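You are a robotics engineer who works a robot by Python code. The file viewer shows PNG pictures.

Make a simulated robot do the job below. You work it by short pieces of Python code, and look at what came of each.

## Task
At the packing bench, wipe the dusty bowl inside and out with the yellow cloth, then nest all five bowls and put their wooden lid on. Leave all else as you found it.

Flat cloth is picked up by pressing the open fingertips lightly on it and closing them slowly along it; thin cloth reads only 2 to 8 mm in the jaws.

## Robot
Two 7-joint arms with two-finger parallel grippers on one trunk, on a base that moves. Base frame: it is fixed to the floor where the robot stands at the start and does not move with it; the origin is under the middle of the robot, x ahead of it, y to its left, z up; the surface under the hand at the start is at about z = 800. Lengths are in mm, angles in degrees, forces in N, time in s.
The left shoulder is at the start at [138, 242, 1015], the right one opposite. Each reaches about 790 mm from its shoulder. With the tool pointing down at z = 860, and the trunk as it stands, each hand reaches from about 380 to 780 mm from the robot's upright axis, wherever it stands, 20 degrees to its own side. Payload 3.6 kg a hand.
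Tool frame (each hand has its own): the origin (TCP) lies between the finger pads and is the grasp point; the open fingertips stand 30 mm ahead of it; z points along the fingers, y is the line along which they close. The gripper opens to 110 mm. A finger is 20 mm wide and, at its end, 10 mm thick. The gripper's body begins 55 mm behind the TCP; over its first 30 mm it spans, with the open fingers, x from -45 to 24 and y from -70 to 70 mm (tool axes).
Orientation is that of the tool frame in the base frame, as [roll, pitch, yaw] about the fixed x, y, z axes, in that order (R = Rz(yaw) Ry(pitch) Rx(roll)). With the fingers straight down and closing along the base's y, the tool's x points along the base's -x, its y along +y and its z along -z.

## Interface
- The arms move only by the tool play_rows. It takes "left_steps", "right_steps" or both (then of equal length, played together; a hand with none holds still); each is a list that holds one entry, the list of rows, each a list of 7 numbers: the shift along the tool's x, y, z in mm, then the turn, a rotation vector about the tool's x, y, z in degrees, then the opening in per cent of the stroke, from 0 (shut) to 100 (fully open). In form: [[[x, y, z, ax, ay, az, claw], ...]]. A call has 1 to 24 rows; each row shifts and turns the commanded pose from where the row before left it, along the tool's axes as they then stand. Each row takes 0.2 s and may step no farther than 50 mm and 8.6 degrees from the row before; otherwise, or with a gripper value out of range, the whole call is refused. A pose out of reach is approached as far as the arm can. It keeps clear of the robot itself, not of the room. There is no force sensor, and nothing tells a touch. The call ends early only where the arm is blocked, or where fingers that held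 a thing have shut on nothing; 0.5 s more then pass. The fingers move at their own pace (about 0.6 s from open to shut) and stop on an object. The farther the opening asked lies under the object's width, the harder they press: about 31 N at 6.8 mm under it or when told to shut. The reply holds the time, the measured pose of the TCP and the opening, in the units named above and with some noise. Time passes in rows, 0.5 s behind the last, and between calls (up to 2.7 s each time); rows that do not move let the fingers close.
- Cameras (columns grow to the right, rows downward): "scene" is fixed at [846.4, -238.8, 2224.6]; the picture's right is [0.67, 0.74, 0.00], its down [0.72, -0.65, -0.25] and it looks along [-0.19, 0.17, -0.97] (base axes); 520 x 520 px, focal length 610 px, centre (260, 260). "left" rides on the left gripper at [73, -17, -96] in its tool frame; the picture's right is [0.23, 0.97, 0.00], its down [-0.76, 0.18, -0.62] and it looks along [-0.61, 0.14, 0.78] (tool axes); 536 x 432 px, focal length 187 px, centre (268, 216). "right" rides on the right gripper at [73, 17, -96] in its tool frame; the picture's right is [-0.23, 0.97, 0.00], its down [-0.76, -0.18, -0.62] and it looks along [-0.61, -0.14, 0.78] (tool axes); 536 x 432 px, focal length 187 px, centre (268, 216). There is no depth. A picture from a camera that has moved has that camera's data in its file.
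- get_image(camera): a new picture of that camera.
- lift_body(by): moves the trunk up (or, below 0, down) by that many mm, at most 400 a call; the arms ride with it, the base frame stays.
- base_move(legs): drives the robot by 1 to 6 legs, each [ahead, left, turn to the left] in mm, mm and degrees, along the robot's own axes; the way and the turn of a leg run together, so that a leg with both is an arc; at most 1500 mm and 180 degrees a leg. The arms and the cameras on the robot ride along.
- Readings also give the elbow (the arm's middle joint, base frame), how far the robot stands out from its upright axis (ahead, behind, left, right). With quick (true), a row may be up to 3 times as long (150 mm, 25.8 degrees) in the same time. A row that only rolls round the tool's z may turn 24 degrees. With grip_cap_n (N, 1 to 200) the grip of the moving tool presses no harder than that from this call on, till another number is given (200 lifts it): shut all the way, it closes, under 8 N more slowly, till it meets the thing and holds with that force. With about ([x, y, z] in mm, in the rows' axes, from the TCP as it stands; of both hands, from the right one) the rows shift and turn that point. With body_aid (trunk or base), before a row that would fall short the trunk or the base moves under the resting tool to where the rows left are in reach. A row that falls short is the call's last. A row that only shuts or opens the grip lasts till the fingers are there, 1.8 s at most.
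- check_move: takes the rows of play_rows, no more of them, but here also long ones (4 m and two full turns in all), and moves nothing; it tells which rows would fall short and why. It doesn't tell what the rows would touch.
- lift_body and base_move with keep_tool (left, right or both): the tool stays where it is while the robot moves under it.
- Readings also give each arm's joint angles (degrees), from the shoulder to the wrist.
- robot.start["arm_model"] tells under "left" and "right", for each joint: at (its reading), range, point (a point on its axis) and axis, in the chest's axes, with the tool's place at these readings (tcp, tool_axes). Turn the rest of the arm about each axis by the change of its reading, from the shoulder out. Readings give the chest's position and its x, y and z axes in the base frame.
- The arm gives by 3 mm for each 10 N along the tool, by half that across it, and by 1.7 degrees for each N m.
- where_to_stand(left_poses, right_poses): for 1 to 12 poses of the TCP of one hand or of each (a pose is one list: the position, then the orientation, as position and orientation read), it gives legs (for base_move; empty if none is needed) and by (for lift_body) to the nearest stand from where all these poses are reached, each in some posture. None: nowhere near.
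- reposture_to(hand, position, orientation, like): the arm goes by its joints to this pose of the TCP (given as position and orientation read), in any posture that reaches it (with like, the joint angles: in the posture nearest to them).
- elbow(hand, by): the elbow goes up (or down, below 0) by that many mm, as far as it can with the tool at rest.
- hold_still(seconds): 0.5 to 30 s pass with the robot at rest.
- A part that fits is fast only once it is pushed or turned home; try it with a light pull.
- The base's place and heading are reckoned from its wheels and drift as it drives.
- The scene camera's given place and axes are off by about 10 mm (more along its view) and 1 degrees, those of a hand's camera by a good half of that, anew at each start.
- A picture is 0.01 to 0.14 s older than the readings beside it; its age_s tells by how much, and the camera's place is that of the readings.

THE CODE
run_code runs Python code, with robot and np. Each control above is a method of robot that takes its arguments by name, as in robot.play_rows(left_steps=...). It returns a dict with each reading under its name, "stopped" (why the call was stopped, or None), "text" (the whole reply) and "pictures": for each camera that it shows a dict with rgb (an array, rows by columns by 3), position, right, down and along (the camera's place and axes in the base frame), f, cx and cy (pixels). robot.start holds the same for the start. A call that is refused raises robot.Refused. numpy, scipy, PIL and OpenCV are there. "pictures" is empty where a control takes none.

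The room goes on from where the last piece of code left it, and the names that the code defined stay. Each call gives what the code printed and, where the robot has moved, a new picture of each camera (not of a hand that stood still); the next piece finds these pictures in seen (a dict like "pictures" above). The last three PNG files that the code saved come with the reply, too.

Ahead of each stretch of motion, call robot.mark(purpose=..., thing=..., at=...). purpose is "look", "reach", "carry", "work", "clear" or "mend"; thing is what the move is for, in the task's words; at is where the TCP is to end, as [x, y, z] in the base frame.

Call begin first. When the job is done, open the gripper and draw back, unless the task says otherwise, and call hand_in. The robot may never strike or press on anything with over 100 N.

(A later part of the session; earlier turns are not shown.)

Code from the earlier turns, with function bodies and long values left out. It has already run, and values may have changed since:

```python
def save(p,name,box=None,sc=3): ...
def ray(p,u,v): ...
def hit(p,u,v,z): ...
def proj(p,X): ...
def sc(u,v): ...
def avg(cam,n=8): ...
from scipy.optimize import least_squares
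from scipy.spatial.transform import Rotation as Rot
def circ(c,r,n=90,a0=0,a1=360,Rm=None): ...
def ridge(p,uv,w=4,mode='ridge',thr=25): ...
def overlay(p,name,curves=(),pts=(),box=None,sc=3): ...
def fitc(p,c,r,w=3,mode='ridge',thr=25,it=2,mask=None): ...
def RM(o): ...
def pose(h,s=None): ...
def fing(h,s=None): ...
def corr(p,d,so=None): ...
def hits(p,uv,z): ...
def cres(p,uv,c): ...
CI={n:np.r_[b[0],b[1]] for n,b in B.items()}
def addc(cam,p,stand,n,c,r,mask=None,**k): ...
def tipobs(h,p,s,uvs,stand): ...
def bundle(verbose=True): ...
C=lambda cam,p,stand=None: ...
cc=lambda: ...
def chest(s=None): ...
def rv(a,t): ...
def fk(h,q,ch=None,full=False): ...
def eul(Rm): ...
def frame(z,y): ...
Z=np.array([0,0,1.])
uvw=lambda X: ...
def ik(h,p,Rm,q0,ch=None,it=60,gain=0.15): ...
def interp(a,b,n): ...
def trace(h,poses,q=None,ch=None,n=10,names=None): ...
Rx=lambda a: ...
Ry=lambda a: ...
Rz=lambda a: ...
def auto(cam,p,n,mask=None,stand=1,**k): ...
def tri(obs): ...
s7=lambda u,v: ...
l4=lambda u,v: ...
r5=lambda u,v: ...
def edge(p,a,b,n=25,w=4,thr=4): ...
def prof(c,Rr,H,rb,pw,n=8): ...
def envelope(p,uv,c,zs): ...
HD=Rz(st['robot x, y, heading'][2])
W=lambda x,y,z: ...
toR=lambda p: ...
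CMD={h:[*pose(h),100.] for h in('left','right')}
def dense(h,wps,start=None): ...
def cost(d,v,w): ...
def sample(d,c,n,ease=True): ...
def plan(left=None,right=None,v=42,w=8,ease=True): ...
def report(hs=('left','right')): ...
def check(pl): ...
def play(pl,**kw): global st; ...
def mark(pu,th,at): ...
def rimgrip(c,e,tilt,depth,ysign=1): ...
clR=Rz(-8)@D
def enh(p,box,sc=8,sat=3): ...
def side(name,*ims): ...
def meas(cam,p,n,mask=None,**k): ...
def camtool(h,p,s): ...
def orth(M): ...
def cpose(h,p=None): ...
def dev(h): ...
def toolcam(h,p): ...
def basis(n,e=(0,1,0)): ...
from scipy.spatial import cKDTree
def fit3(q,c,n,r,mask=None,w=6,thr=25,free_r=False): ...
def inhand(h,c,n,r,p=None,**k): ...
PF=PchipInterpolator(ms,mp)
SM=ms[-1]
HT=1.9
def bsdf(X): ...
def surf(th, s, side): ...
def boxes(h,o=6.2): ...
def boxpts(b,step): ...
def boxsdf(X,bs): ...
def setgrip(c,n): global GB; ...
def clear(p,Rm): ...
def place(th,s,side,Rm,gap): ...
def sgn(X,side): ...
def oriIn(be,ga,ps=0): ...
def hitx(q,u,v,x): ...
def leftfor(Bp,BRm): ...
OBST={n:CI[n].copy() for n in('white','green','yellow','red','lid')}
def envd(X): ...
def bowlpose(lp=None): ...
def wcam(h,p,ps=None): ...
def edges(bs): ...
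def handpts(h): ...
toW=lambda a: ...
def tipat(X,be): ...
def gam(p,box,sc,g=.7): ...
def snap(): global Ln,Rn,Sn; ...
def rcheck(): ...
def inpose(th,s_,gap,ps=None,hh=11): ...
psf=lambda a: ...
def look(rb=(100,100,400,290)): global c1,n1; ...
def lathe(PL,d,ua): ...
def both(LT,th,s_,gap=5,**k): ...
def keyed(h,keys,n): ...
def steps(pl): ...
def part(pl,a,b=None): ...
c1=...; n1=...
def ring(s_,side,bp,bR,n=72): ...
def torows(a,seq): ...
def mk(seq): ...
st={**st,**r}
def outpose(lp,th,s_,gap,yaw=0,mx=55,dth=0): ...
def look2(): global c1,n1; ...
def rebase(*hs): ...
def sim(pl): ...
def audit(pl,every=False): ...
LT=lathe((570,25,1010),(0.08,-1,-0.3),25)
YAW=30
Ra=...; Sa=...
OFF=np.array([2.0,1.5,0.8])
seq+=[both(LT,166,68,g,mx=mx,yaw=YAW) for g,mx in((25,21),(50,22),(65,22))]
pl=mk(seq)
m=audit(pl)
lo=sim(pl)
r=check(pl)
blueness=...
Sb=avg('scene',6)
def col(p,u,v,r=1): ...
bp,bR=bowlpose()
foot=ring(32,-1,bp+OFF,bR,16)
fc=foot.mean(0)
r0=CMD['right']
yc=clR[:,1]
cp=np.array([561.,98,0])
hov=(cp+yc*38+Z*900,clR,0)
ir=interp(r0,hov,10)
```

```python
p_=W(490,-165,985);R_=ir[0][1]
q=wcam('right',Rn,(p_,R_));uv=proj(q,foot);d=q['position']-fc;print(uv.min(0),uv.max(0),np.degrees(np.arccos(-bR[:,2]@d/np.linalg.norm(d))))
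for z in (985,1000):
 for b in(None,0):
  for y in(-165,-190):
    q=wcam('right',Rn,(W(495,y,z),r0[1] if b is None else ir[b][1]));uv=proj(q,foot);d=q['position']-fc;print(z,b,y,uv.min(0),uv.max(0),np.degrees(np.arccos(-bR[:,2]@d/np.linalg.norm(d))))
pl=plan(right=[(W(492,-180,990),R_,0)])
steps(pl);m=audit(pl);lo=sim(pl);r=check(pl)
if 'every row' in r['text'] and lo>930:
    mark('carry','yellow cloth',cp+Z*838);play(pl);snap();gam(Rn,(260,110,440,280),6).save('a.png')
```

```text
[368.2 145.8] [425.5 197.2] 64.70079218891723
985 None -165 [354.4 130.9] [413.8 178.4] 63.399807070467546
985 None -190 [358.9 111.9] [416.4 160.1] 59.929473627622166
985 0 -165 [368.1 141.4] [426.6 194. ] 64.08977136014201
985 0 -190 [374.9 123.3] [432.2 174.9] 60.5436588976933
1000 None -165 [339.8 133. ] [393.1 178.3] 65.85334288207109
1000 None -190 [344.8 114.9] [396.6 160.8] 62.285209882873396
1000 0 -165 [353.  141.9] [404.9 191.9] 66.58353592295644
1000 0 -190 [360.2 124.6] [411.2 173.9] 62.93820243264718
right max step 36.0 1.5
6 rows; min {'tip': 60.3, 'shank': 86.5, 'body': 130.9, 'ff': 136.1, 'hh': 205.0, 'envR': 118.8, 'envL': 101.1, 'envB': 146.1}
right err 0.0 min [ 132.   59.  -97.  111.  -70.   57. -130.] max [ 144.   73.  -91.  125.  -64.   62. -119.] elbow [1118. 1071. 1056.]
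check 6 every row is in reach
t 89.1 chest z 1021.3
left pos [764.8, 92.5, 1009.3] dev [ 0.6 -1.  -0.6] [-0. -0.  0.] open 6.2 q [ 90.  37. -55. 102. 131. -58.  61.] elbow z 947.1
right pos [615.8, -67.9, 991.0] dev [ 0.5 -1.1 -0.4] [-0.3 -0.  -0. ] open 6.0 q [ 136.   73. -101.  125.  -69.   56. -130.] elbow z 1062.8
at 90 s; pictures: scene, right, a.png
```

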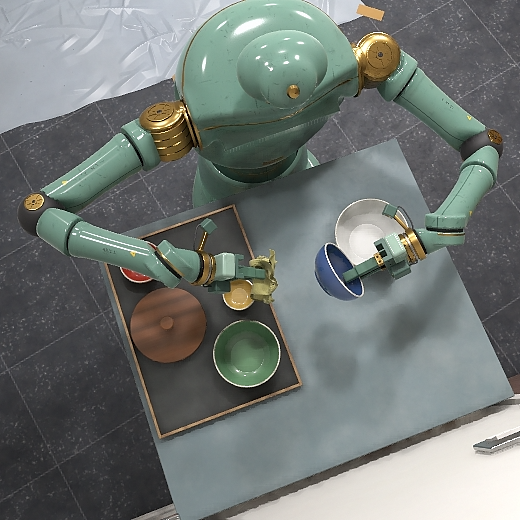

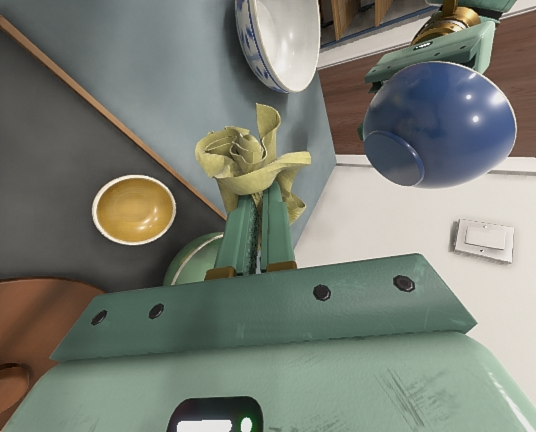

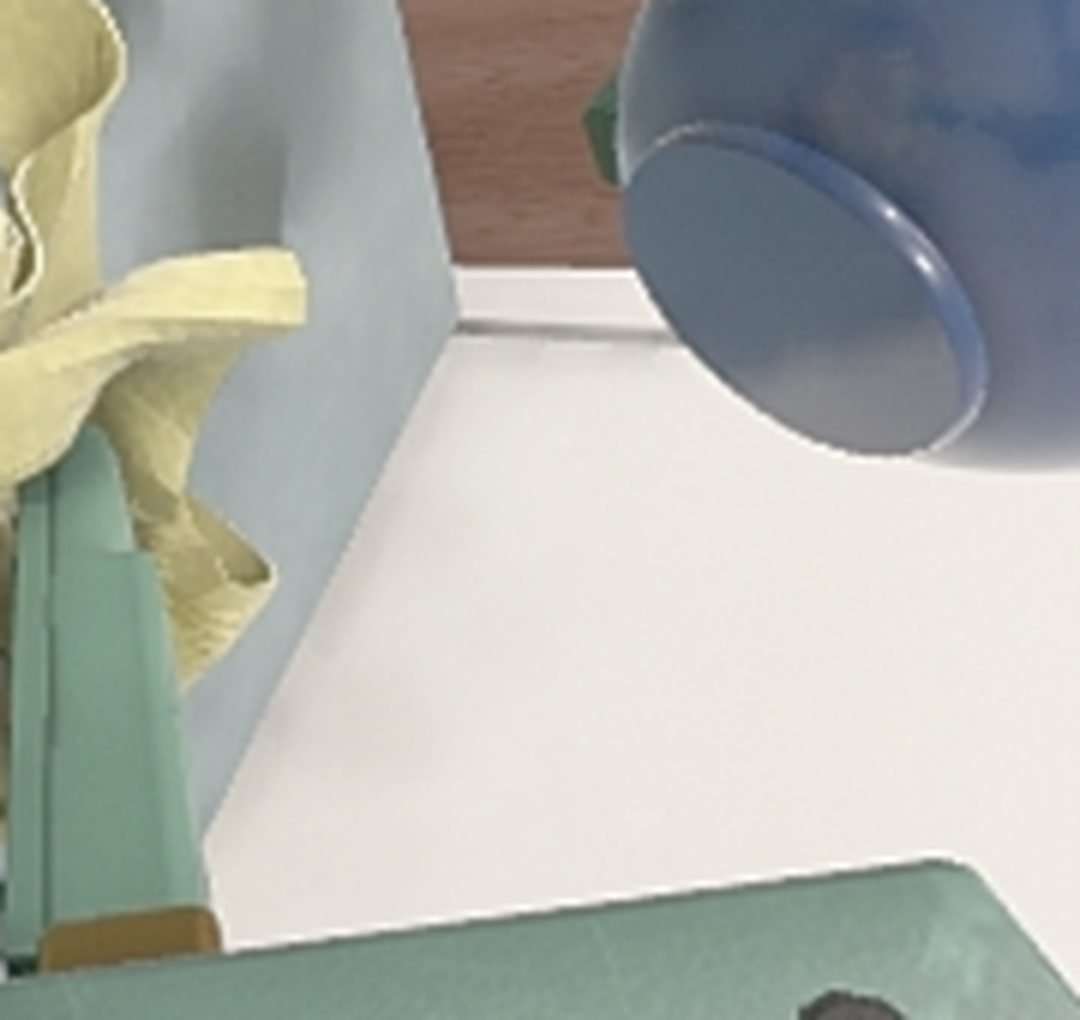

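```python
lw=leftfor(W(645,150,925),HD@Rz(90))
r0=CMD['right'];l0=CMD['left']
n=15
pl={'left':keyed('left',[(11,lw)],n),
    'right':keyed('right',[(9,(cp+yc*36+Z*905,clR)),(12,(cp+yc*10+Z*860,clR)),(14,(cp+yc*3+Z*843,clR)),(15,(cp+yc*3+Z*840,clR))],n)}
steps(pl);m=audit(pl);lo=sim(pl);r=check(pl)
if 'every row' in r['text'] and lo>930 and min(m['hh'],m['envR'],m['envB'])>5:
    mark('carry','yellow cloth',cp+Z*840);play(pl);snap();gam(Rn,(140,70,400,290),4).save('a.png')
```

```text
left max step 33.1 5.3
right max step 44.3 6.9
15 rows; min {'tip': 117.3, 'shank': 124.9, 'body': 129.6, 'ff': 165.4, 'hh': 203.3, 'envR': 10.0, 'envL': 79.3, 'envB': 46.9}
left err 0.0 min [  92.   36.  -78.   73.  135. -117.   61.] max [113.  43. -56.  99. 142. -66.  77.] elbow [ 955.  981. 1005. 1029. 1038. 1038.]
right err 0.0 min [ 138.   13. -112.  123.  -96.   56. -121.] max [ 145.   67. -101.  133.  -75.   80. -105.] elbow [1080. 1145. 1183. 1184. 1161. 1154.]
check 15 every row is in reach
t 93.7 chest z 1021.3
left pos [903.8, 237.5, 928.4] dev [ 1.2 -0.3 -0.1] [-0.1 -0.1  0.1] open 6.2 q [ 114.   36.  -79.   72.  141. -116.   76.] elbow z 1041.5
right pos [560.5, 100.1, 841.1] dev [-1.2 -2.1  1.2] [-0.1  0.2 -0.3] open 6.2 q [ 142.   15. -116.  129.  -91.   69. -110.] elbow z 1172.3
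at 94 s; pictures: scene, right, left, a.png
```

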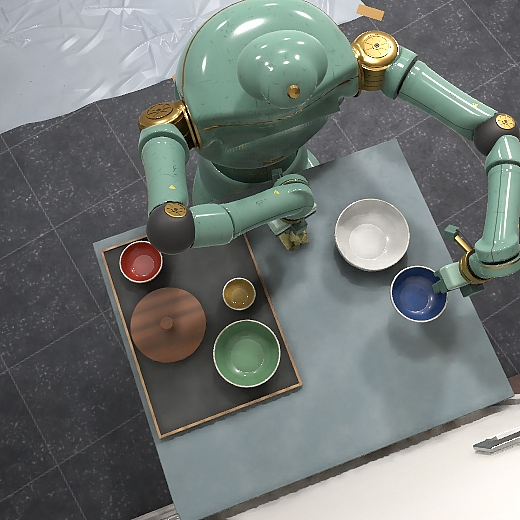

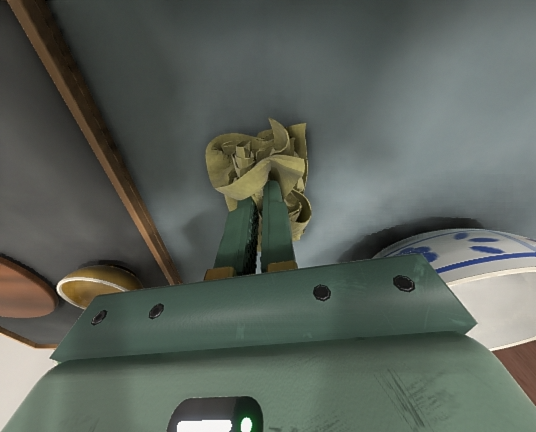

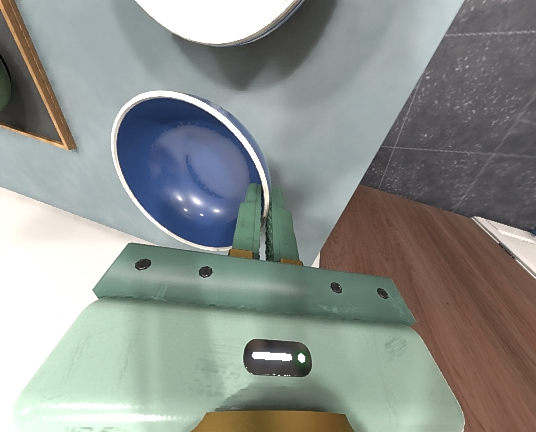

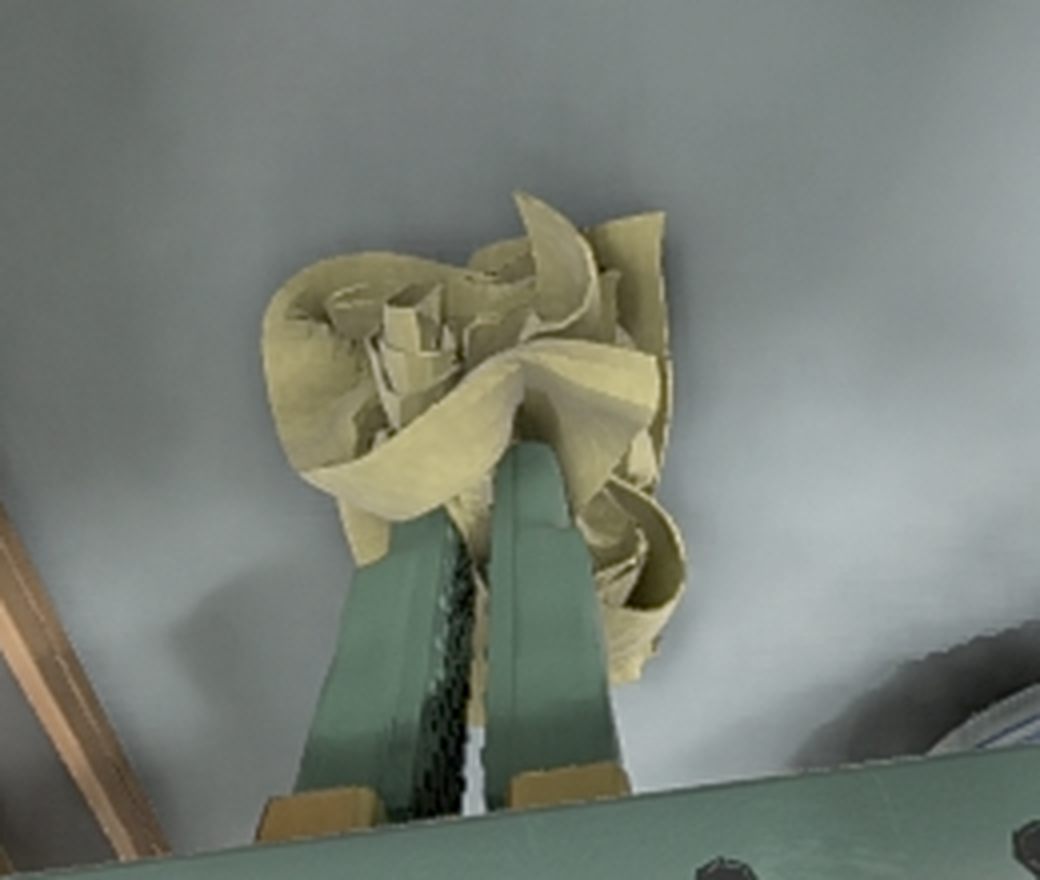

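```python
p_=cp+yc*12+Z*837
sr=[(cp+yc*9+Z*838,clR,0),(p_,clR,14)]+[(p_,clR,g) for g in(26,38,50,62,70,70)]+[(p_+Z*z,clR,70) for z in(15,45,70)]
mark('clear','yellow cloth',p_+Z*70);play({'right':sr});snap();gam(Rn,(140,70,400,290),4).save('a.png')
```

```text
t 96.6 chest z 1021.7
left pos [904.0, 237.4, 928.0] dev [ 1.4 -0.4 -0.4] [-0.1 -0.1  0.1] open 6.2 q [ 114.   36.  -79.   72.  141. -116.   76.] elbow z 1040.0
right pos [562.2, 110.3, 906.9] dev [-1.8  0.2 -1.4] [ 0.1  0.4 -0.4] open 76.8 q [ 149.   16. -108.  126.  -81.   77. -118.] elbow z 1202.5
at 97 s; pictures: scene, right, a.png
```

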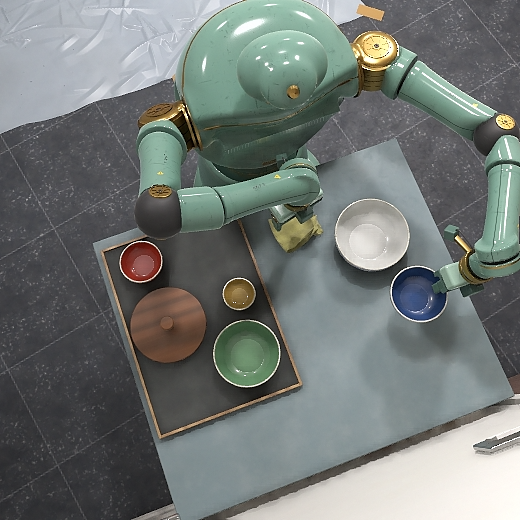

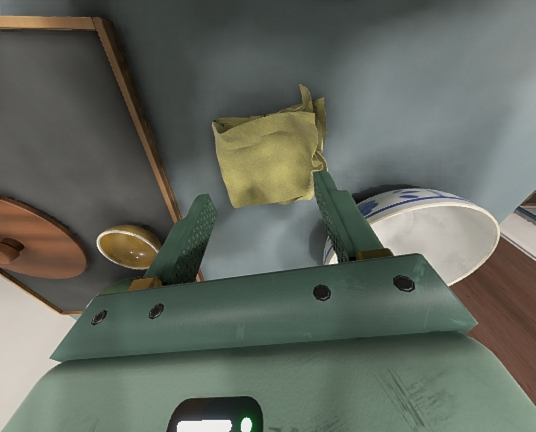

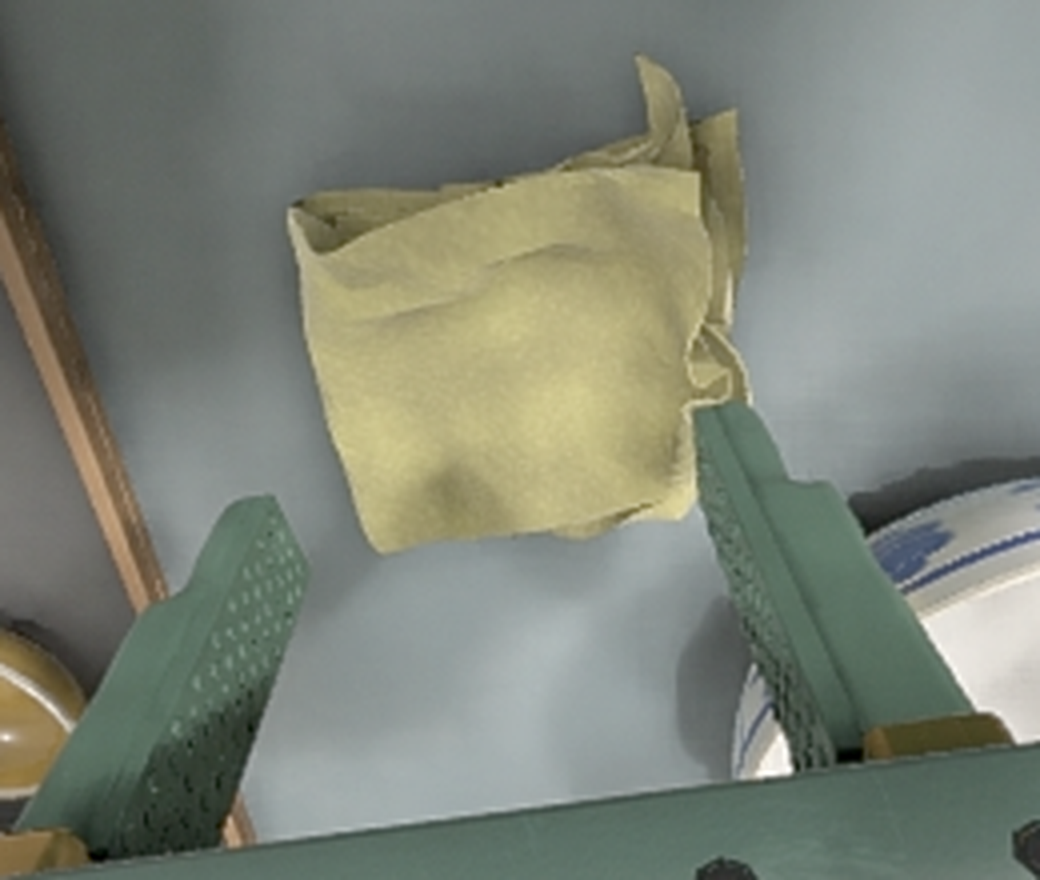

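```python
RAD={'white':84.5,'green':72.4,'blue':60.5,'red':48.3,'yellow':36.4};HH={k:.757*v for k,v in RAD.items()};FL=4.9
def midprof(n):
    P_=PF(np.linspace(0,SM,500))*[RAD[n]/60.6,(HH[n]-FL+HT)/42.7];t=np.gradient(P_,axis=0);t/=np.linalg.norm(t,axis=1)[:,None];return P_,np.stack([-t[:,1],t[:,0]],1)
MPs={n:midprof(n) for n in RAD};MT={n:cKDTree(MPs[n][0]) for n in RAD}
def insd(n,X):
    rz=np.stack([np.hypot(X[:,0],X[:,1]),X[:,2]],1);d,i=MT[n].query(rz);sg=np.sign(((rz-MPs[n][0][i])*MPs[n][1][i]).sum(1));sg[i==499]=1;return d*sg-HT
def outer(n):
    P_,N=MPs[n];q=np.vstack([(P_-N*HT)[200::20],(P_-N*HT)[-1:],[[.56*RAD[n],-HH[n]]]]);a=np.radians(np.arange(0,360,15))
    return np.array([[r*np.cos(t),r*np.sin(t),z] for r,z in q for t in a])
def bestset(up,lo,G,tilts=(0,3,6,9),margin=0.7,o=6.2):
    F=np.vstack([boxpts(((-10,-o/2-10,0),(10,o/2+10,28.5)),3),boxpts(((-10,-o/2-15.3,-55),(10,o/2+15.3,1)),4)]);F=(F-G[0])@G[1];O=outer(up);seat=-HH[lo]+FL+HH[up];res=[]
    for tl in tilts:
        M=Ry(-tl);best=None;piv=np.array([0,0,-HH[up]])
        for dx in np.arange(0,-8.1,-.5):
            for dz in np.arange(0,25,.5):
                T=np.array([dx,0,seat+dz])+piv
                if insd(lo,(O-piv)@M.T+T).min()>=0 and insd(lo,(F-piv)@M.T+T).min()>=margin:
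                    if best is None or dz<best[2]: best=(tl,float(dx),float(dz))
                    break
        res.append(best)
    print(up,'seat',round(seat,1),res)
def gnom(n,depth,tilt=15):
    c=np.array([0,0,0,RAD[n]-1.5]);p,Rm=rimgrip(c,[1,0,0],tilt,depth);return (-Rm.T@p,Rm.T)
for d_ in(18,22):bestset('green','white',gnom('green',d_,13.5),o=5)
bestset('blue','green',GB)
for d_ in(13,16):bestset('red','blue',gnom('red',d_,14),o=5)
for d_ in(10,13):bestset('yellow','red',gnom('yellow',d_,14),o=5)
for n_ in('green','red','yellow','lid','white'):print(n_,toR(CI[n_][:3]))
q=C('right',Rn);print('cloth corners',[hit(q,140+u/4,70+v/4,810) for u,v in[(292,207),(383,553),(695,515),(737,110)]])
```

```text
green seat -4.3 [(0, -4.0, 0.5), (3, 0.0, 2.5), (6, 0.0, 4.5), (9, 0.0, 13.5)]
green seat -4.3 [(0, -3.5, 3.0), (3, -0.5, 2.5), (6, 0.0, 4.5), (9, 0.0, 13.5)]
blue seat -4.1 [(0, -8.0, 6.5), (3, -5.0, 4.5), (6, 0.0, 4.0), (9, 0.0, 7.5)]
red seat -4.3 [(0, -4.5, 0.5), (3, -2.0, 1.5), (6, 0.0, 3.0), (9, 0.0, 4.5)]
red seat -4.3 [(0, -5.0, 0.5), (3, -2.5, 1.5), (6, 0.0, 3.0), (9, 0.0, 4.5)]
yellow seat -4.1 [(0, -5.0, 0.5), (3, -3.0, 1.5), (6, -1.0, 2.5), (9, 0.0, 3.5)]
yellow seat -4.1 [(0, -5.5, 0.5), (3, -3.5, 1.5), (6, -1.5, 2.5), (9, 0.0, 3.5)]
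green [ 630.3 -238.8  862.4]
red [ 345.5 -399.   844.6]
yellow [ 493.2 -209.3  832.4]
lid [ 500.2 -386.1  814.5]
white [473.3 126.  863.7]
cloth corners [array([511. ,  81.3, 810. ]), array([605.1,  56.3, 810. ]), array([625.3, 148.7, 810. ]), array([528.2, 178.6, 810. ])]
at 97 s; pictures: none, as the robot has not moved
```

```python
az=lambda a:HD@np.array([np.cos(np.radians(a)),np.sin(np.radians(a)),0])
def rg(c,a,tilt,depth,inset=1.3): 
    c=np.array(c,float);c[3]-=inset;return rimgrip(c,az(a),tilt,depth,-1)
for a in(-120,-135,-160):
    g=rg(CI['green'],a,13.5,20);w_=rg(np.r_[CI['white'][:3],72.4],-135,13.5,20)
    trace('right',[g,w_,rg(CI['red'],a,14,16),w_])
gp,gR=rg(CI['green'],-135,13.5,20)
pl=plan(right=[(gp-gR[:,2]*70+HD[:,1]*45-HD[:,0]*25,gR,32),(gp-gR[:,2]*42,gR,30)])
steps(pl);m=audit(pl);lo=sim(pl);r=check(pl)
if 'every row' in r['text'] and lo>930 and m['envR']>8:
    mark('reach','green bowl',gp);play(pl);snap()
    rp,rR=CMD['right'][:2]
    c2,n2,q=inhand('right',rR.T@(CI['green'][:3]-rp),rR.T@Z,72.5,Rn);print(rp+rR@c2,CI['green'],rR@n2*100)
```

```text
right 0 [ 128.   58. -108.   96. -101.   89. -140.] err 0.0 elbow [ 346. -295. 1068.]
right 1 [ 124.    5.  -94.  113. -117.   91.  -53.] err 0.0 elbow [ 550. -106. 1090.]
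right 2 [ -58.   61.   88.  134. -114.  111. -169.] err 50.5 elbow [  46. -219.  987.]
right 3 [ -57.  146.   86.  132. -114.   77.  -57.] err 125.1 elbow [ 461. -235. 1076.]
right 0 [ 129.   59. -108.  104. -106.   87. -118.] err 0.0 elbow [ 337. -298. 1068.]
right 1 [ 124.    5.  -94.  113. -117.   91.  -53.] err 0.0 elbow [ 550. -106. 1091.]
right 2 [ -27.   54.   72.  139. -138.  138. -168.] err 59.1 elbow [  65. -207.  898.]
right 3 [ 104.    4.  -78.  113. -143.  120.  -69.] err 65.6 elbow [ 560. -102.  993.]
right 0 [ 130.   58. -108.  112. -113.   88.  -82.] err 0.0 elbow [ 345. -295. 1075.]
right 1 [ 125.    5.  -95.  113. -116.   89.  -53.] err 0.0 elbow [ 549. -105. 1096.]
right 2 [ -13.   50.   66.  141. -161.  161. -162.] err 76.8 elbow [  92. -206.  859.]
right 3 [ 105.    4.  -79.  113. -141.  118.  -68.] err 76.8 elbow [ 560. -104.  999.]
right max step 34.7 7.4
11 rows; min {'tip': 251.2, 'shank': 248.5, 'body': 217.3, 'ff': 285.2, 'hh': 240.9, 'envR': 19.3, 'envL': 94.1, 'envB': 46.9}
right err 0.0 min [ 145.   20. -122.  104.  -96.   77. -120.] max [ 151.   58. -110.  127.  -83.   86. -112.] elbow [1201. 1178. 1147. 1117. 1112.]
check 11 every row is in reach
t 99.3 chest z 1022.2
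left pos [903.9, 237.3, 928.2] dev [ 1.4 -0.6 -0.3] [-0.1 -0.1  0.1] open 6.2 q [ 114.   36.  -79.   72.  141. -116.   76.] elbow z 1040.7
right pos [646.3, -208.7, 913.4] dev [ 0.6 -2.6 -0.1] [-0.1  0.  -0.1] open 34.5 q [ 144.   58. -120.  104.  -97.   87. -120.] elbow z 1111.9
in hand: c [ 0.3 69.6 67.4] d [ 0.3  0.4 -1.3] n [0.001, 0.234, -0.972] angle change 0.1 110 0.15
[ 723.5 -173.4  863.7] [ 723.6 -173.8  862.4   72.6] [ -0.    0.1 100. ]
at 99 s; pictures: scene, right
```

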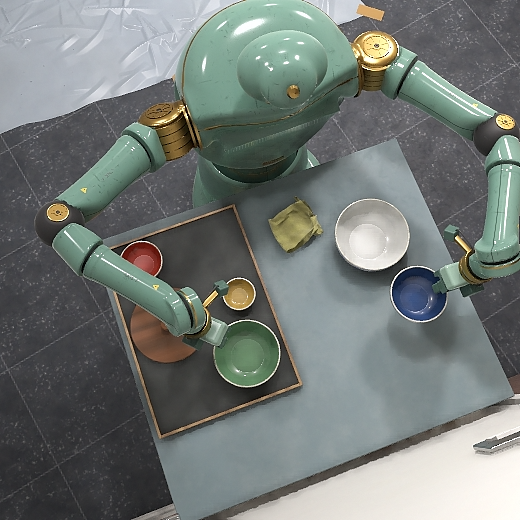

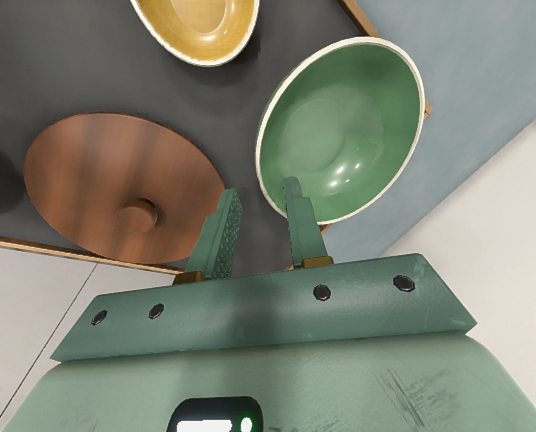

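```python
Rg=wcam('right',Rn)
def grab(name,c,a,tilt,depth,ys=-1,inset=1.3):
    global GR
    c=np.array(c,float);cc_=c.copy();cc_[3]-=inset;gp,gR=rimgrip(cc_,az(a),tilt,depth,ys)
    mark('reach',name+' bowl',gp)
    if not play(plan(right=[(gp,gR,22)],v=22)): return False
    c2,n2,q=inhand('right',gR.T@(c[:3]-gp),gR.T@Z,c[3])
    if np.linalg.norm(gp+gR@c2-c[:3])>4: return False
    play({'right':[(gp,gR,g) for g in(15,11,0,0)]})
    c2,n2,q=inhand('right',c2,n2,c[3]);GR=(c2,basis(n2,-c2+[0,0,10]));print(gp+gR@c2,gR@n2*100)
    return st['right_opening']>1.5
print(grab('green',np.r_[rp+rR@c2,72.5],-135,13.5,21))
```

```text
t 100.2 chest z 1022.2
left pos [904.0, 237.2, 928.2] dev [ 1.4 -0.7 -0.3] [-0.1 -0.1  0.1] open 6.2 q [ 114.   36.  -79.   72.  141. -116.   76.] elbow z 1040.7
right pos [655.4, -203.8, 871.0] dev [-0.4 -1.9 -3.7] [-0.   0.3 -0.1] open 24.4 q [ 138.   57. -120.  104.  -99.   80. -116.] elbow z 1094.9
in hand: c [-1.2 68.4 23. ] d [-1.2 -0.8 -2.6] n [-0.002, 0.23, -0.973] angle change 0.2 109 0.26
t 102.2 chest z 1022.2
left pos [904.1, 237.1, 928.0] dev [ 1.6 -0.7 -0.4] [-0.1 -0.   0.1] open 6.2 q [ 114.   36.  -79.   72.  141. -116.   76.] elbow z 1040.7
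right pos [656.5, -201.7, 871.9] dev [ 0.3 -1.8 -1.5] [ 0.   0.6 -0.2] open 4.1 q [ 138.   57. -120.  104.  -99.   81. -116.] elbow z 1094.8
in hand: c [-2.1 70.  20. ] d [-0.9  1.5 -3. ] n [0.001, 0.184, -0.983] angle change 2.7 100 0.26
[ 723.8 -175.6  869.3] [-4.7 -1.9 99.9]
True
at 102 s; pictures: scene, right
```

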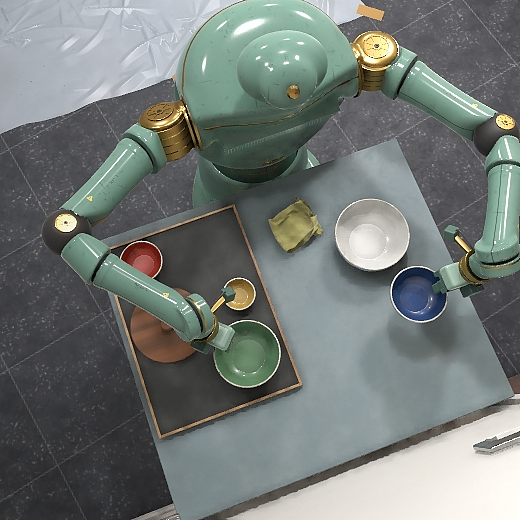

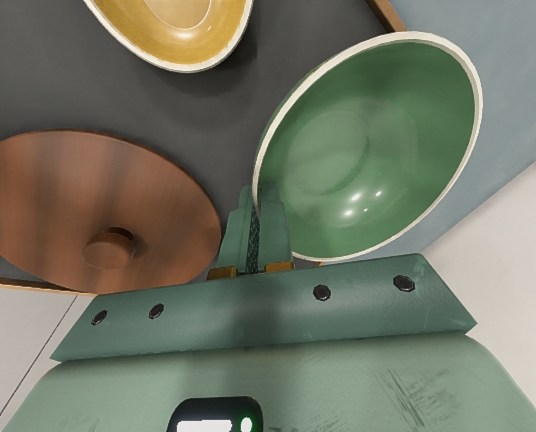

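```python
Rg2=wcam('right',seen['right'],(CMD['right'][0]+[0,0,-2.3],CMD['right'][1]))
CMD['right'][0]=CMD['right'][0]+[0,-1,-2.3]
WC=np.array([712.,223.2,863.7])
def heldat(G,c,Bm_): 
    Rm=Bm_@G[1].T;return (np.array(c,float)-Rm@G[0],Rm,0)
def carry(name,G,a,zc,zend,tgt=None):
    tgt=WC if tgt is None else tgt
    r0=CMD['right'];c0=r0[0]+r0[1]@G[0];B0=r0[1]@G[1];B1=HD@Rz(a);ib=interp((c0,B0),(tgt,B1),20)
    at=lambda i,z:heldat(G,[*ib[i][0][:2],z],ib[i][1])
    wp=[heldat(G,c0+Z*min(30,zc-c0[2]),B0),at(1,zc-12),at(5,zc+6),at(15,zc+4),at(18,zc-8),at(19,zc-28),at(19,zend)]
    pl=plan(right=wp,v=38,w=7);O=outer(name)
    keep=dict(OBST);OBST.pop(name,None);wv=OBST.pop('white')
    m=audit(pl);e1=1e9;e2=1e9
    for p_,R_,g in pl['right'][1:]:
        X=(O@G[1].T+G[0])@R_.T+p_;e1=min(e1,envd(X));X=X-WC;e2=min(e2,(MT['white'].query(np.stack([np.hypot(X[:,0],X[:,1]),X[:,2]],1))[0]-HT).min())
    OBST['white']=wv
    print('held clear',round(e1),round(e2));steps(pl);lo=sim(pl);r=check(pl)
    if 'every row' in r['text'] and lo>930 and min(e1,e2,m['envR'],m['body'])>6:
        mark('carry',name+' bowl',wp[-1][0]);return play(pl)
    return False
def hover_look(name,rad,lows):
    global GR
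    snap();c2,n2,q=inhand('right',GR[0],GR[1][:,2],rad,Rn,w=4);GR=(c2,basis(n2,-c2+[0,0,10]))
    rp,rR=CMD['right'][:2];print('held at',rp+rR@c2,rR@n2*100)
    overlay(wcam('right',Rn),'a.png',[circ(c[:3],c[3]) for c in lows]+[circ(rp+rR@c2,rad,Rm=rR@GR[1])],[],(200,0,536,290),4)
if carry('green',GR,-135,935,885): hover_look('green',72.5,[np.r_[WC,84.5]])
```

```text
14 rows; min {'tip': 155.3, 'shank': 153.3, 'body': 125.8, 'ff': 181.0, 'hh': 140.4, 'envR': 48.7, 'envL': 95.6, 'envB': 80.4}
held clear 30 12
right max step 37.4 0.3
right err 0.0 min [ 134.    4. -119.  103. -102.   82. -118.] max [143.  57. -97. 116. -96.  88. -56.] elbow [1099. 1130. 1150. 1165. 1148. 1141.]
check 14 every row is in reach
t 106.0 chest z 1021.5
left pos [904.2, 237.4, 927.9] dev [ 1.6 -0.4 -0.5] [-0.1 -0.   0.1] open 6.2 q [ 114.   36.  -79.   72.  141. -116.   76.] elbow z 1040.7
right pos [646.9, 194.1, 893.3] dev [ 1.8 -2.2  0.6] [-0.2  0.2 -0.2] open 4.1 q [ 138.    3. -103.  109.  -96.   77.  -56.] elbow z 1160.5
in hand: c [-2.3 69.9 19.8] d [-0.1 -0.1 -0.3] n [-0.003, 0.18, -0.984] angle change 0.4 97 0.23
held at [711.9 223.  885.2] [ -0.2  -0.6 100. ]
at 106 s; pictures: scene, right, a.png
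```

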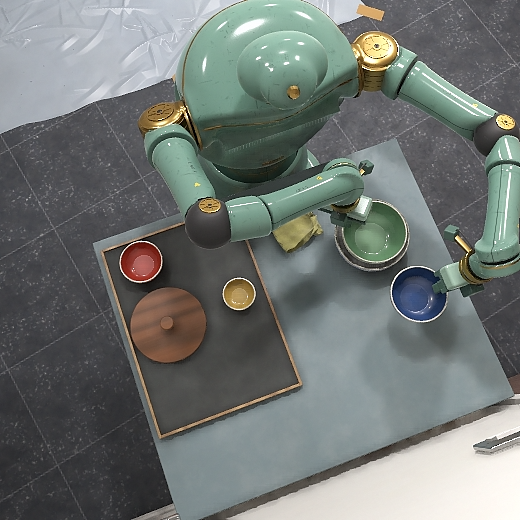

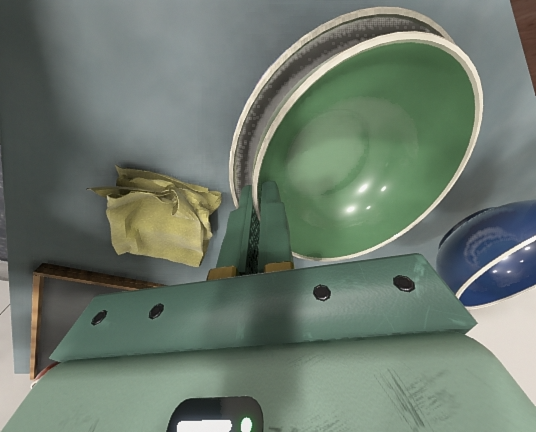

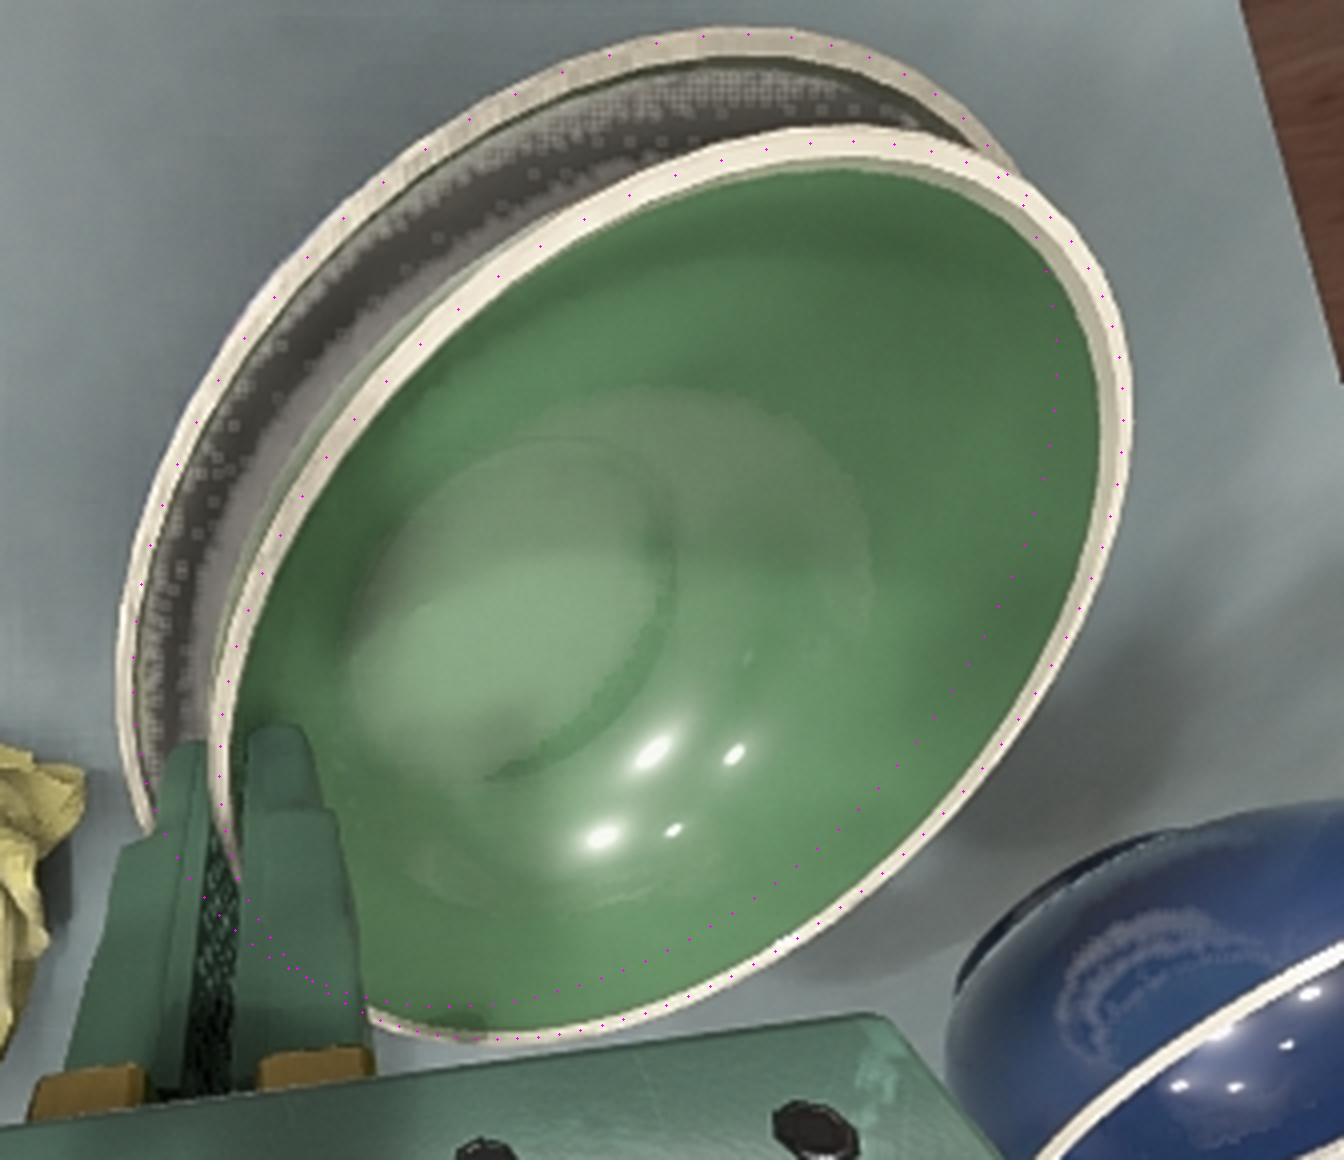

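```python
def lowfit(q,c,r,mask):
    c_,r_,uv,sd=fitc(q,c,r,w=6,mask=mask,thr=15,it=1);X=hits(q,uv,c[2])
    f=least_squares(lambda x:np.r_[cres(q,uv,np.r_[x,r]),(x[2]-c[2])*.5],c,loss='cauchy',f_scale=.5);print('low',f.x,f.x-c,len(uv),f.fun.std().round(2));return f.x
wc=lowfit(wcam('right',Rn),WC,84.5,lambda u,v:(u<245 and v<200) or (v<140 and u<420 and u+v<440))
bestset('green','white',GR,tilts=(0,1.5,3,4.5),o=4.1)
```

```text
low [710.6 221.8 866.4] [-1.4 -1.4  2.7] 28 0.31
green seat -4.3 [(0, -7.0, 3.0), (1.5, -4.0, 1.5), (3, -2.0, 2.5), (4.5, 0.0, 3.5)]
at 106 s; pictures: none, as the robot has not moved
```

```python
def setpose(G,up,lo,lc,a,tl,dx,dz):
    B_=HD@Rz(a);piv=np.array([0,0,-HH[up]]);M=Ry(-tl);seat=-HH[lo]+FL+HH[up]
    return heldat(G,np.array(lc)+B_@(np.array([dx,0,seat+dz])+piv-M@piv),B_@M)
def setdown(h,G,up,lo,lc,a,tl,dx,dz,out=50):
    s1=setpose(G,up,lo,lc,a,tl,dx,dz);s0=CMD[h];z=s1[1][:,2]
    mid=interp(s0,s1,2)[0]
    mark('carry',('dusty' if up=='blue' else up)+' bowl',s1[0])
    if not play({h:[(np.r_[s1[0][:2],mid[0][2]],s1[1],0),(s1[0]+Z*4,s1[1],0),(s1[0]+Z*1,s1[1],0),s1]}): return
    c2,n2,q=inhand(h,G[0],G[1][:,2],RAD[up],w=3)
    p_=s1[0]-az(a)*3
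    mark('clear',('dusty' if up=='blue' else up)+' bowl',p_-z*20+Z*(out-20))
    return play({h:[(s1[0]-az(a)*1.5,s1[1],11.3),(p_-z*1,s1[1],11.3),(p_-z*3,s1[1],11.3),(p_-z*10,s1[1],11.3),(p_-z*20+Z*5,s1[1],11.3),(p_-z*20+Z*(out-20),s1[1],11.3)]})
setdown('right',GR,'green','white',(wc+WC)/2,-135,2,-3.5,2)
snap();q=wcam('right',Rn)
overlay(q,'a.png',[circ((wc+WC)/2,84.5),circ((wc+WC)/2-Z*4.3,72.5)],[],(200,0,536,290),4)
for a in(45,20,0):
    g=rimgrip(CI['red'],az(a),12,16,1);w_=rimgrip(np.r_[WC,48],az(-50),12,16,1)
    trace('right',[(W(480,-200,930),interp(CMD['right'],g,2)[0][1]),g,(W(480,-200,930),interp(w_,g,2)[0][1]),w_])
```

```text
t 107.3 chest z 1021.5
left pos [904.1, 237.4, 928.0] dev [ 1.5 -0.4 -0.4] [-0.1 -0.1  0.1] open 6.2 q [ 114.   36.  -79.   72.  141. -116.   76.] elbow z 1040.7
right pos [650.3, 194.9, 873.2] dev [ 1.6 -1.4  1.1] [ 0.1  0.1 -0.2] open 4.1 q [ 136.    1. -104.  107.  -96.   77.  -57.] elbow z 1150.2
in hand: c [-2.3 70.1 18.8] d [ 0.   0.2 -1. ] n [-0.011, 0.187, -0.982] angle change 0.6 67 0.16
t 109.1 chest z 1021.5
left pos [904.1, 237.0, 926.9] dev [ 1.5 -0.5 -0.6] [-0.1 -0.   0.1] open 6.2 q [ 114.   36.  -79.   72.  141. -116.   76.] elbow z 1040.7
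right pos [650.5, 194.4, 923.4] dev [ 0.6 -1.1  0.6] [-0.   0.  -0.2] open 12.9 q [ 141.    2. -100.  105.  -91.   83.  -62.] elbow z 1173.2
right 0 [ 140.   47. -107.  117. -102.  107. -103.] err 0.0 elbow [ 382. -266. 1128.]
right 1 [ 136.   81. -112.  135. -128.  128. -128.] err 0.0 elbow [ 222. -307. 1039.]
right 2 [ 128.   46.  -94.  109. -106.  123.  -65.] err 0.0 elbow [ 403. -270. 1088.]
right 3 [ 115.    2.  -88.   81. -107.  103.    7.] err 0.0 elbow [ 564.  -91. 1047.]
right 0 [ 140.   47. -106.  117. -101.  106.  -91.] err 0.0 elbow [ 381. -268. 1125.]
right 1 [ 134.   83. -110.  128. -126.  129. -111.] err 0.0 elbow [ 214. -306. 1033.]
right 2 [ 126.   48.  -93.  110. -105.  121.  -52.] err 0.0 elbow [ 397. -274. 1082.]
right 3 [ 116.    2.  -89.   81. -107.  102.    8.] err 0.0 elbow [ 563.  -91. 1049.]
right 0 [ 139.   48. -106.  117. -100.  106.  -81.] err 0.0 elbow [ 378. -270. 1122.]
right 1 [ 131.   86. -107.  124. -125.  129.  -97.] err 0.0 elbow [ 200. -303. 1026.]
right 2 [ 125.   49.  -91.  111. -105.  119.  -41.] err 0.0 elbow [ 392. -278. 1077.]
right 3 [ 116.    2.  -89.   81. -106.  101.    8.] err 0.0 elbow [ 563.  -91. 1051.]
at 109 s; pictures: scene, right, a.png
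```

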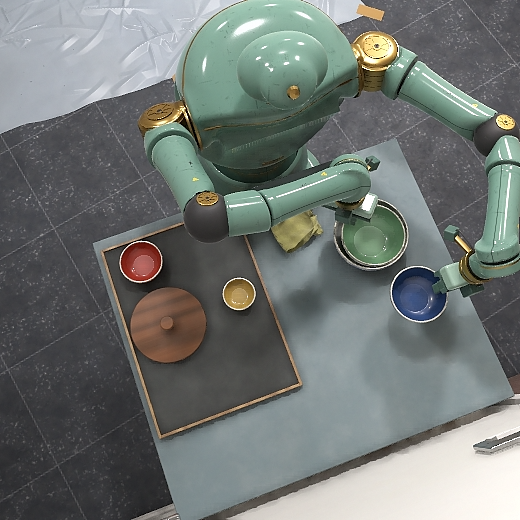

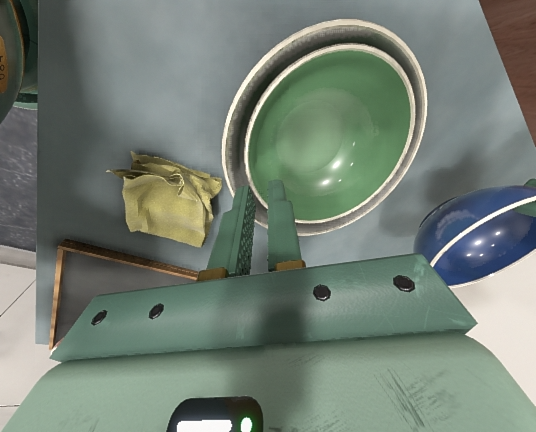

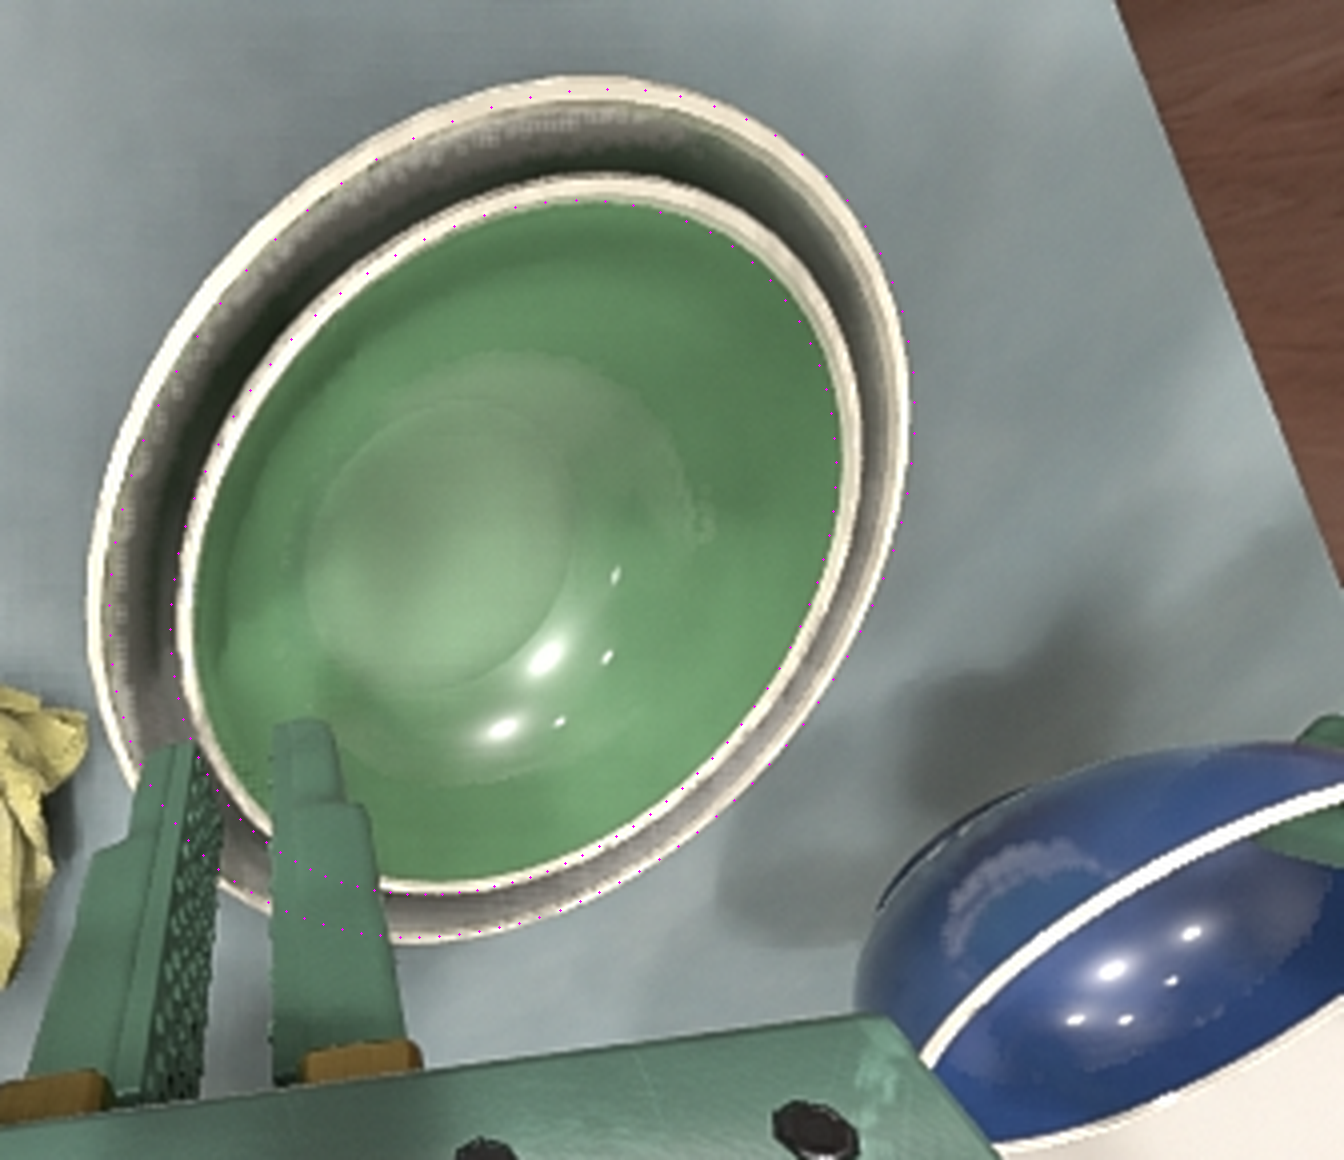

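```python
def rims(h,p,lst):
    rp,rR=CMD[h][:2];o=[]
    for c,r_ in lst:
        c2,n2,q=inhand(h,rR.T@(np.array(c)-rp),rR.T@Z,r_,p,w=5);o.append(rp+rR@c2);print('  ->',r_,o[-1],rR@n2*100)
    return o
w0=(wc+WC)/2
wc,gc=rims('right',Rn,[(w0+[-1,0,0],84.5),(w0+[1,0,-4.3],72.5)])
OBST.pop('green',None)
dW=np.r_[(wc-w0)[:2],0];WC=WC+dW;GC=WC+(gc-wc);print(WC,GC)
c1,n1,q=inhand('left',GB[0],GB[1][:,2],60.6,Ln,w=4);setgrip(c1,n1)
gp,gR=rimgrip(CI['red']-[0,0,0,1.3],az(35),13,17,1)
r0=CMD['right'];pre=(gp-gR[:,2]*42,gR,30);ir=interp(r0,pre,10)
bl=HD@Rz(90);b0=bowlpose()[0]
n=14
dr=dense('right',[(ir[6][0]+Z*25,ir[7][1],30),pre])
pl={'right':sample(dr,cost(dr,42,8),n),
    'left':keyed('left',[(3,CMD['left']),(9,heldat(GB,[*(GC*.85+b0*.15)[:2],926],bl)),(11,heldat(GB,[*GC[:2],910],bl)),(n,heldat(GB,[*GC[:2],882],bl))],n)}
steps(pl);m=audit(pl);lo=sim(pl);r=check(pl)
if 'every row' in r['text'] and lo>930 and min(m['envR'],m['hh'],m['body'])>8:
    mark('carry','dusty bowl',pl['left'][-1][0]);play(pl);snap()
    c1,n1,q=inhand('left',GB[0],GB[1][:,2],60.6,Ln,w=4)
    rc=rims('right',Rn,[(CI['red'][:3],48.3)])[0]
    overlay(wcam('left',Ln),'a.png',[circ(WC,84.5),circ(GC,72.5)],[],(70,20,330,280),4)
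```

```text
in hand: c [-1.3 54.7 65.2] d [ 0.2 -1.9 -0.6] n [-0.003, 0.146, -0.989] angle change 0.1 103 0.15
  -> 84.5 [708.4 221.8 865.4] [  0.2  -0.  100. ]
in hand: c [-0.7 60.1 71.1] d [1.6 2.3 0.8] n [0.001, 0.143, -0.99] angle change 0.2 110 0.14
  -> 72.5 [713.8 225.  860.3] [ -0.3   0.3 100. ]
[709.1 222.5 863.7] [714.5 225.7 858.6]
in hand: c [ -1.3 -56.3  20.2] d [-0.1  0.   1.1] n [-0.013, -0.263, -0.965] angle change 0.8 104 0.17
right max step 35.7 2.2
left max step 32.9 0.1
14 rows; min {'tip': 160.4, 'shank': 156.5, 'body': 135.1, 'ff': 182.5, 'hh': 141.8, 'envR': 22.3, 'envL': -11.6, 'envB': -28.3}
right err 0.0 min [ 141.    5. -130.  107. -119.   83. -121.] max [ 159.   76. -101.  131.  -89.  128.  -63.] elbow [1173. 1174. 1164. 1135. 1086. 1077.]
left err 0.0 min [ 111.   36.  -81.   73.  134. -116.   76.] max [ 116.   57.  -79.  123.  142. -102.   98.] elbow [1041. 1041. 1042. 1043. 1029. 1024.]
check 14 every row is in reach
t 112.4 chest z 1022.2
left pos [736.2, 281.1, 886.0] dev [ 0.9 -0.7 -1.5] [-0.  -0.1  0.1] open 6.2 q [ 111.   57.  -80.  122.  133. -102.   96.] elbow z 1023.6
right pos [457.1, -202.8, 900.7] dev [-0.1  0.9  1.3] [ 0.1 -0.1 -0.3] open 31.8 q [ 149.   78. -118.  129. -123.  134. -124.] elbow z 1064.2
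in hand: c [ -1.2 -56.2  20. ] d [ 0.   0.1 -0.2] n [-0.014, -0.266, -0.964] angle change 0.2 102 0.21
in hand: c [ -1.1 -46.   68.1] d [-1.1 -0.2  2.5] n [-0.003, -0.22, -0.975] angle change 0.3 105 0.12
  -> 48.3 [ 399.3 -219.1  842.3] [  0.5  -0.1 100. ]
at 112 s; pictures: scene, right, left, a.png
```

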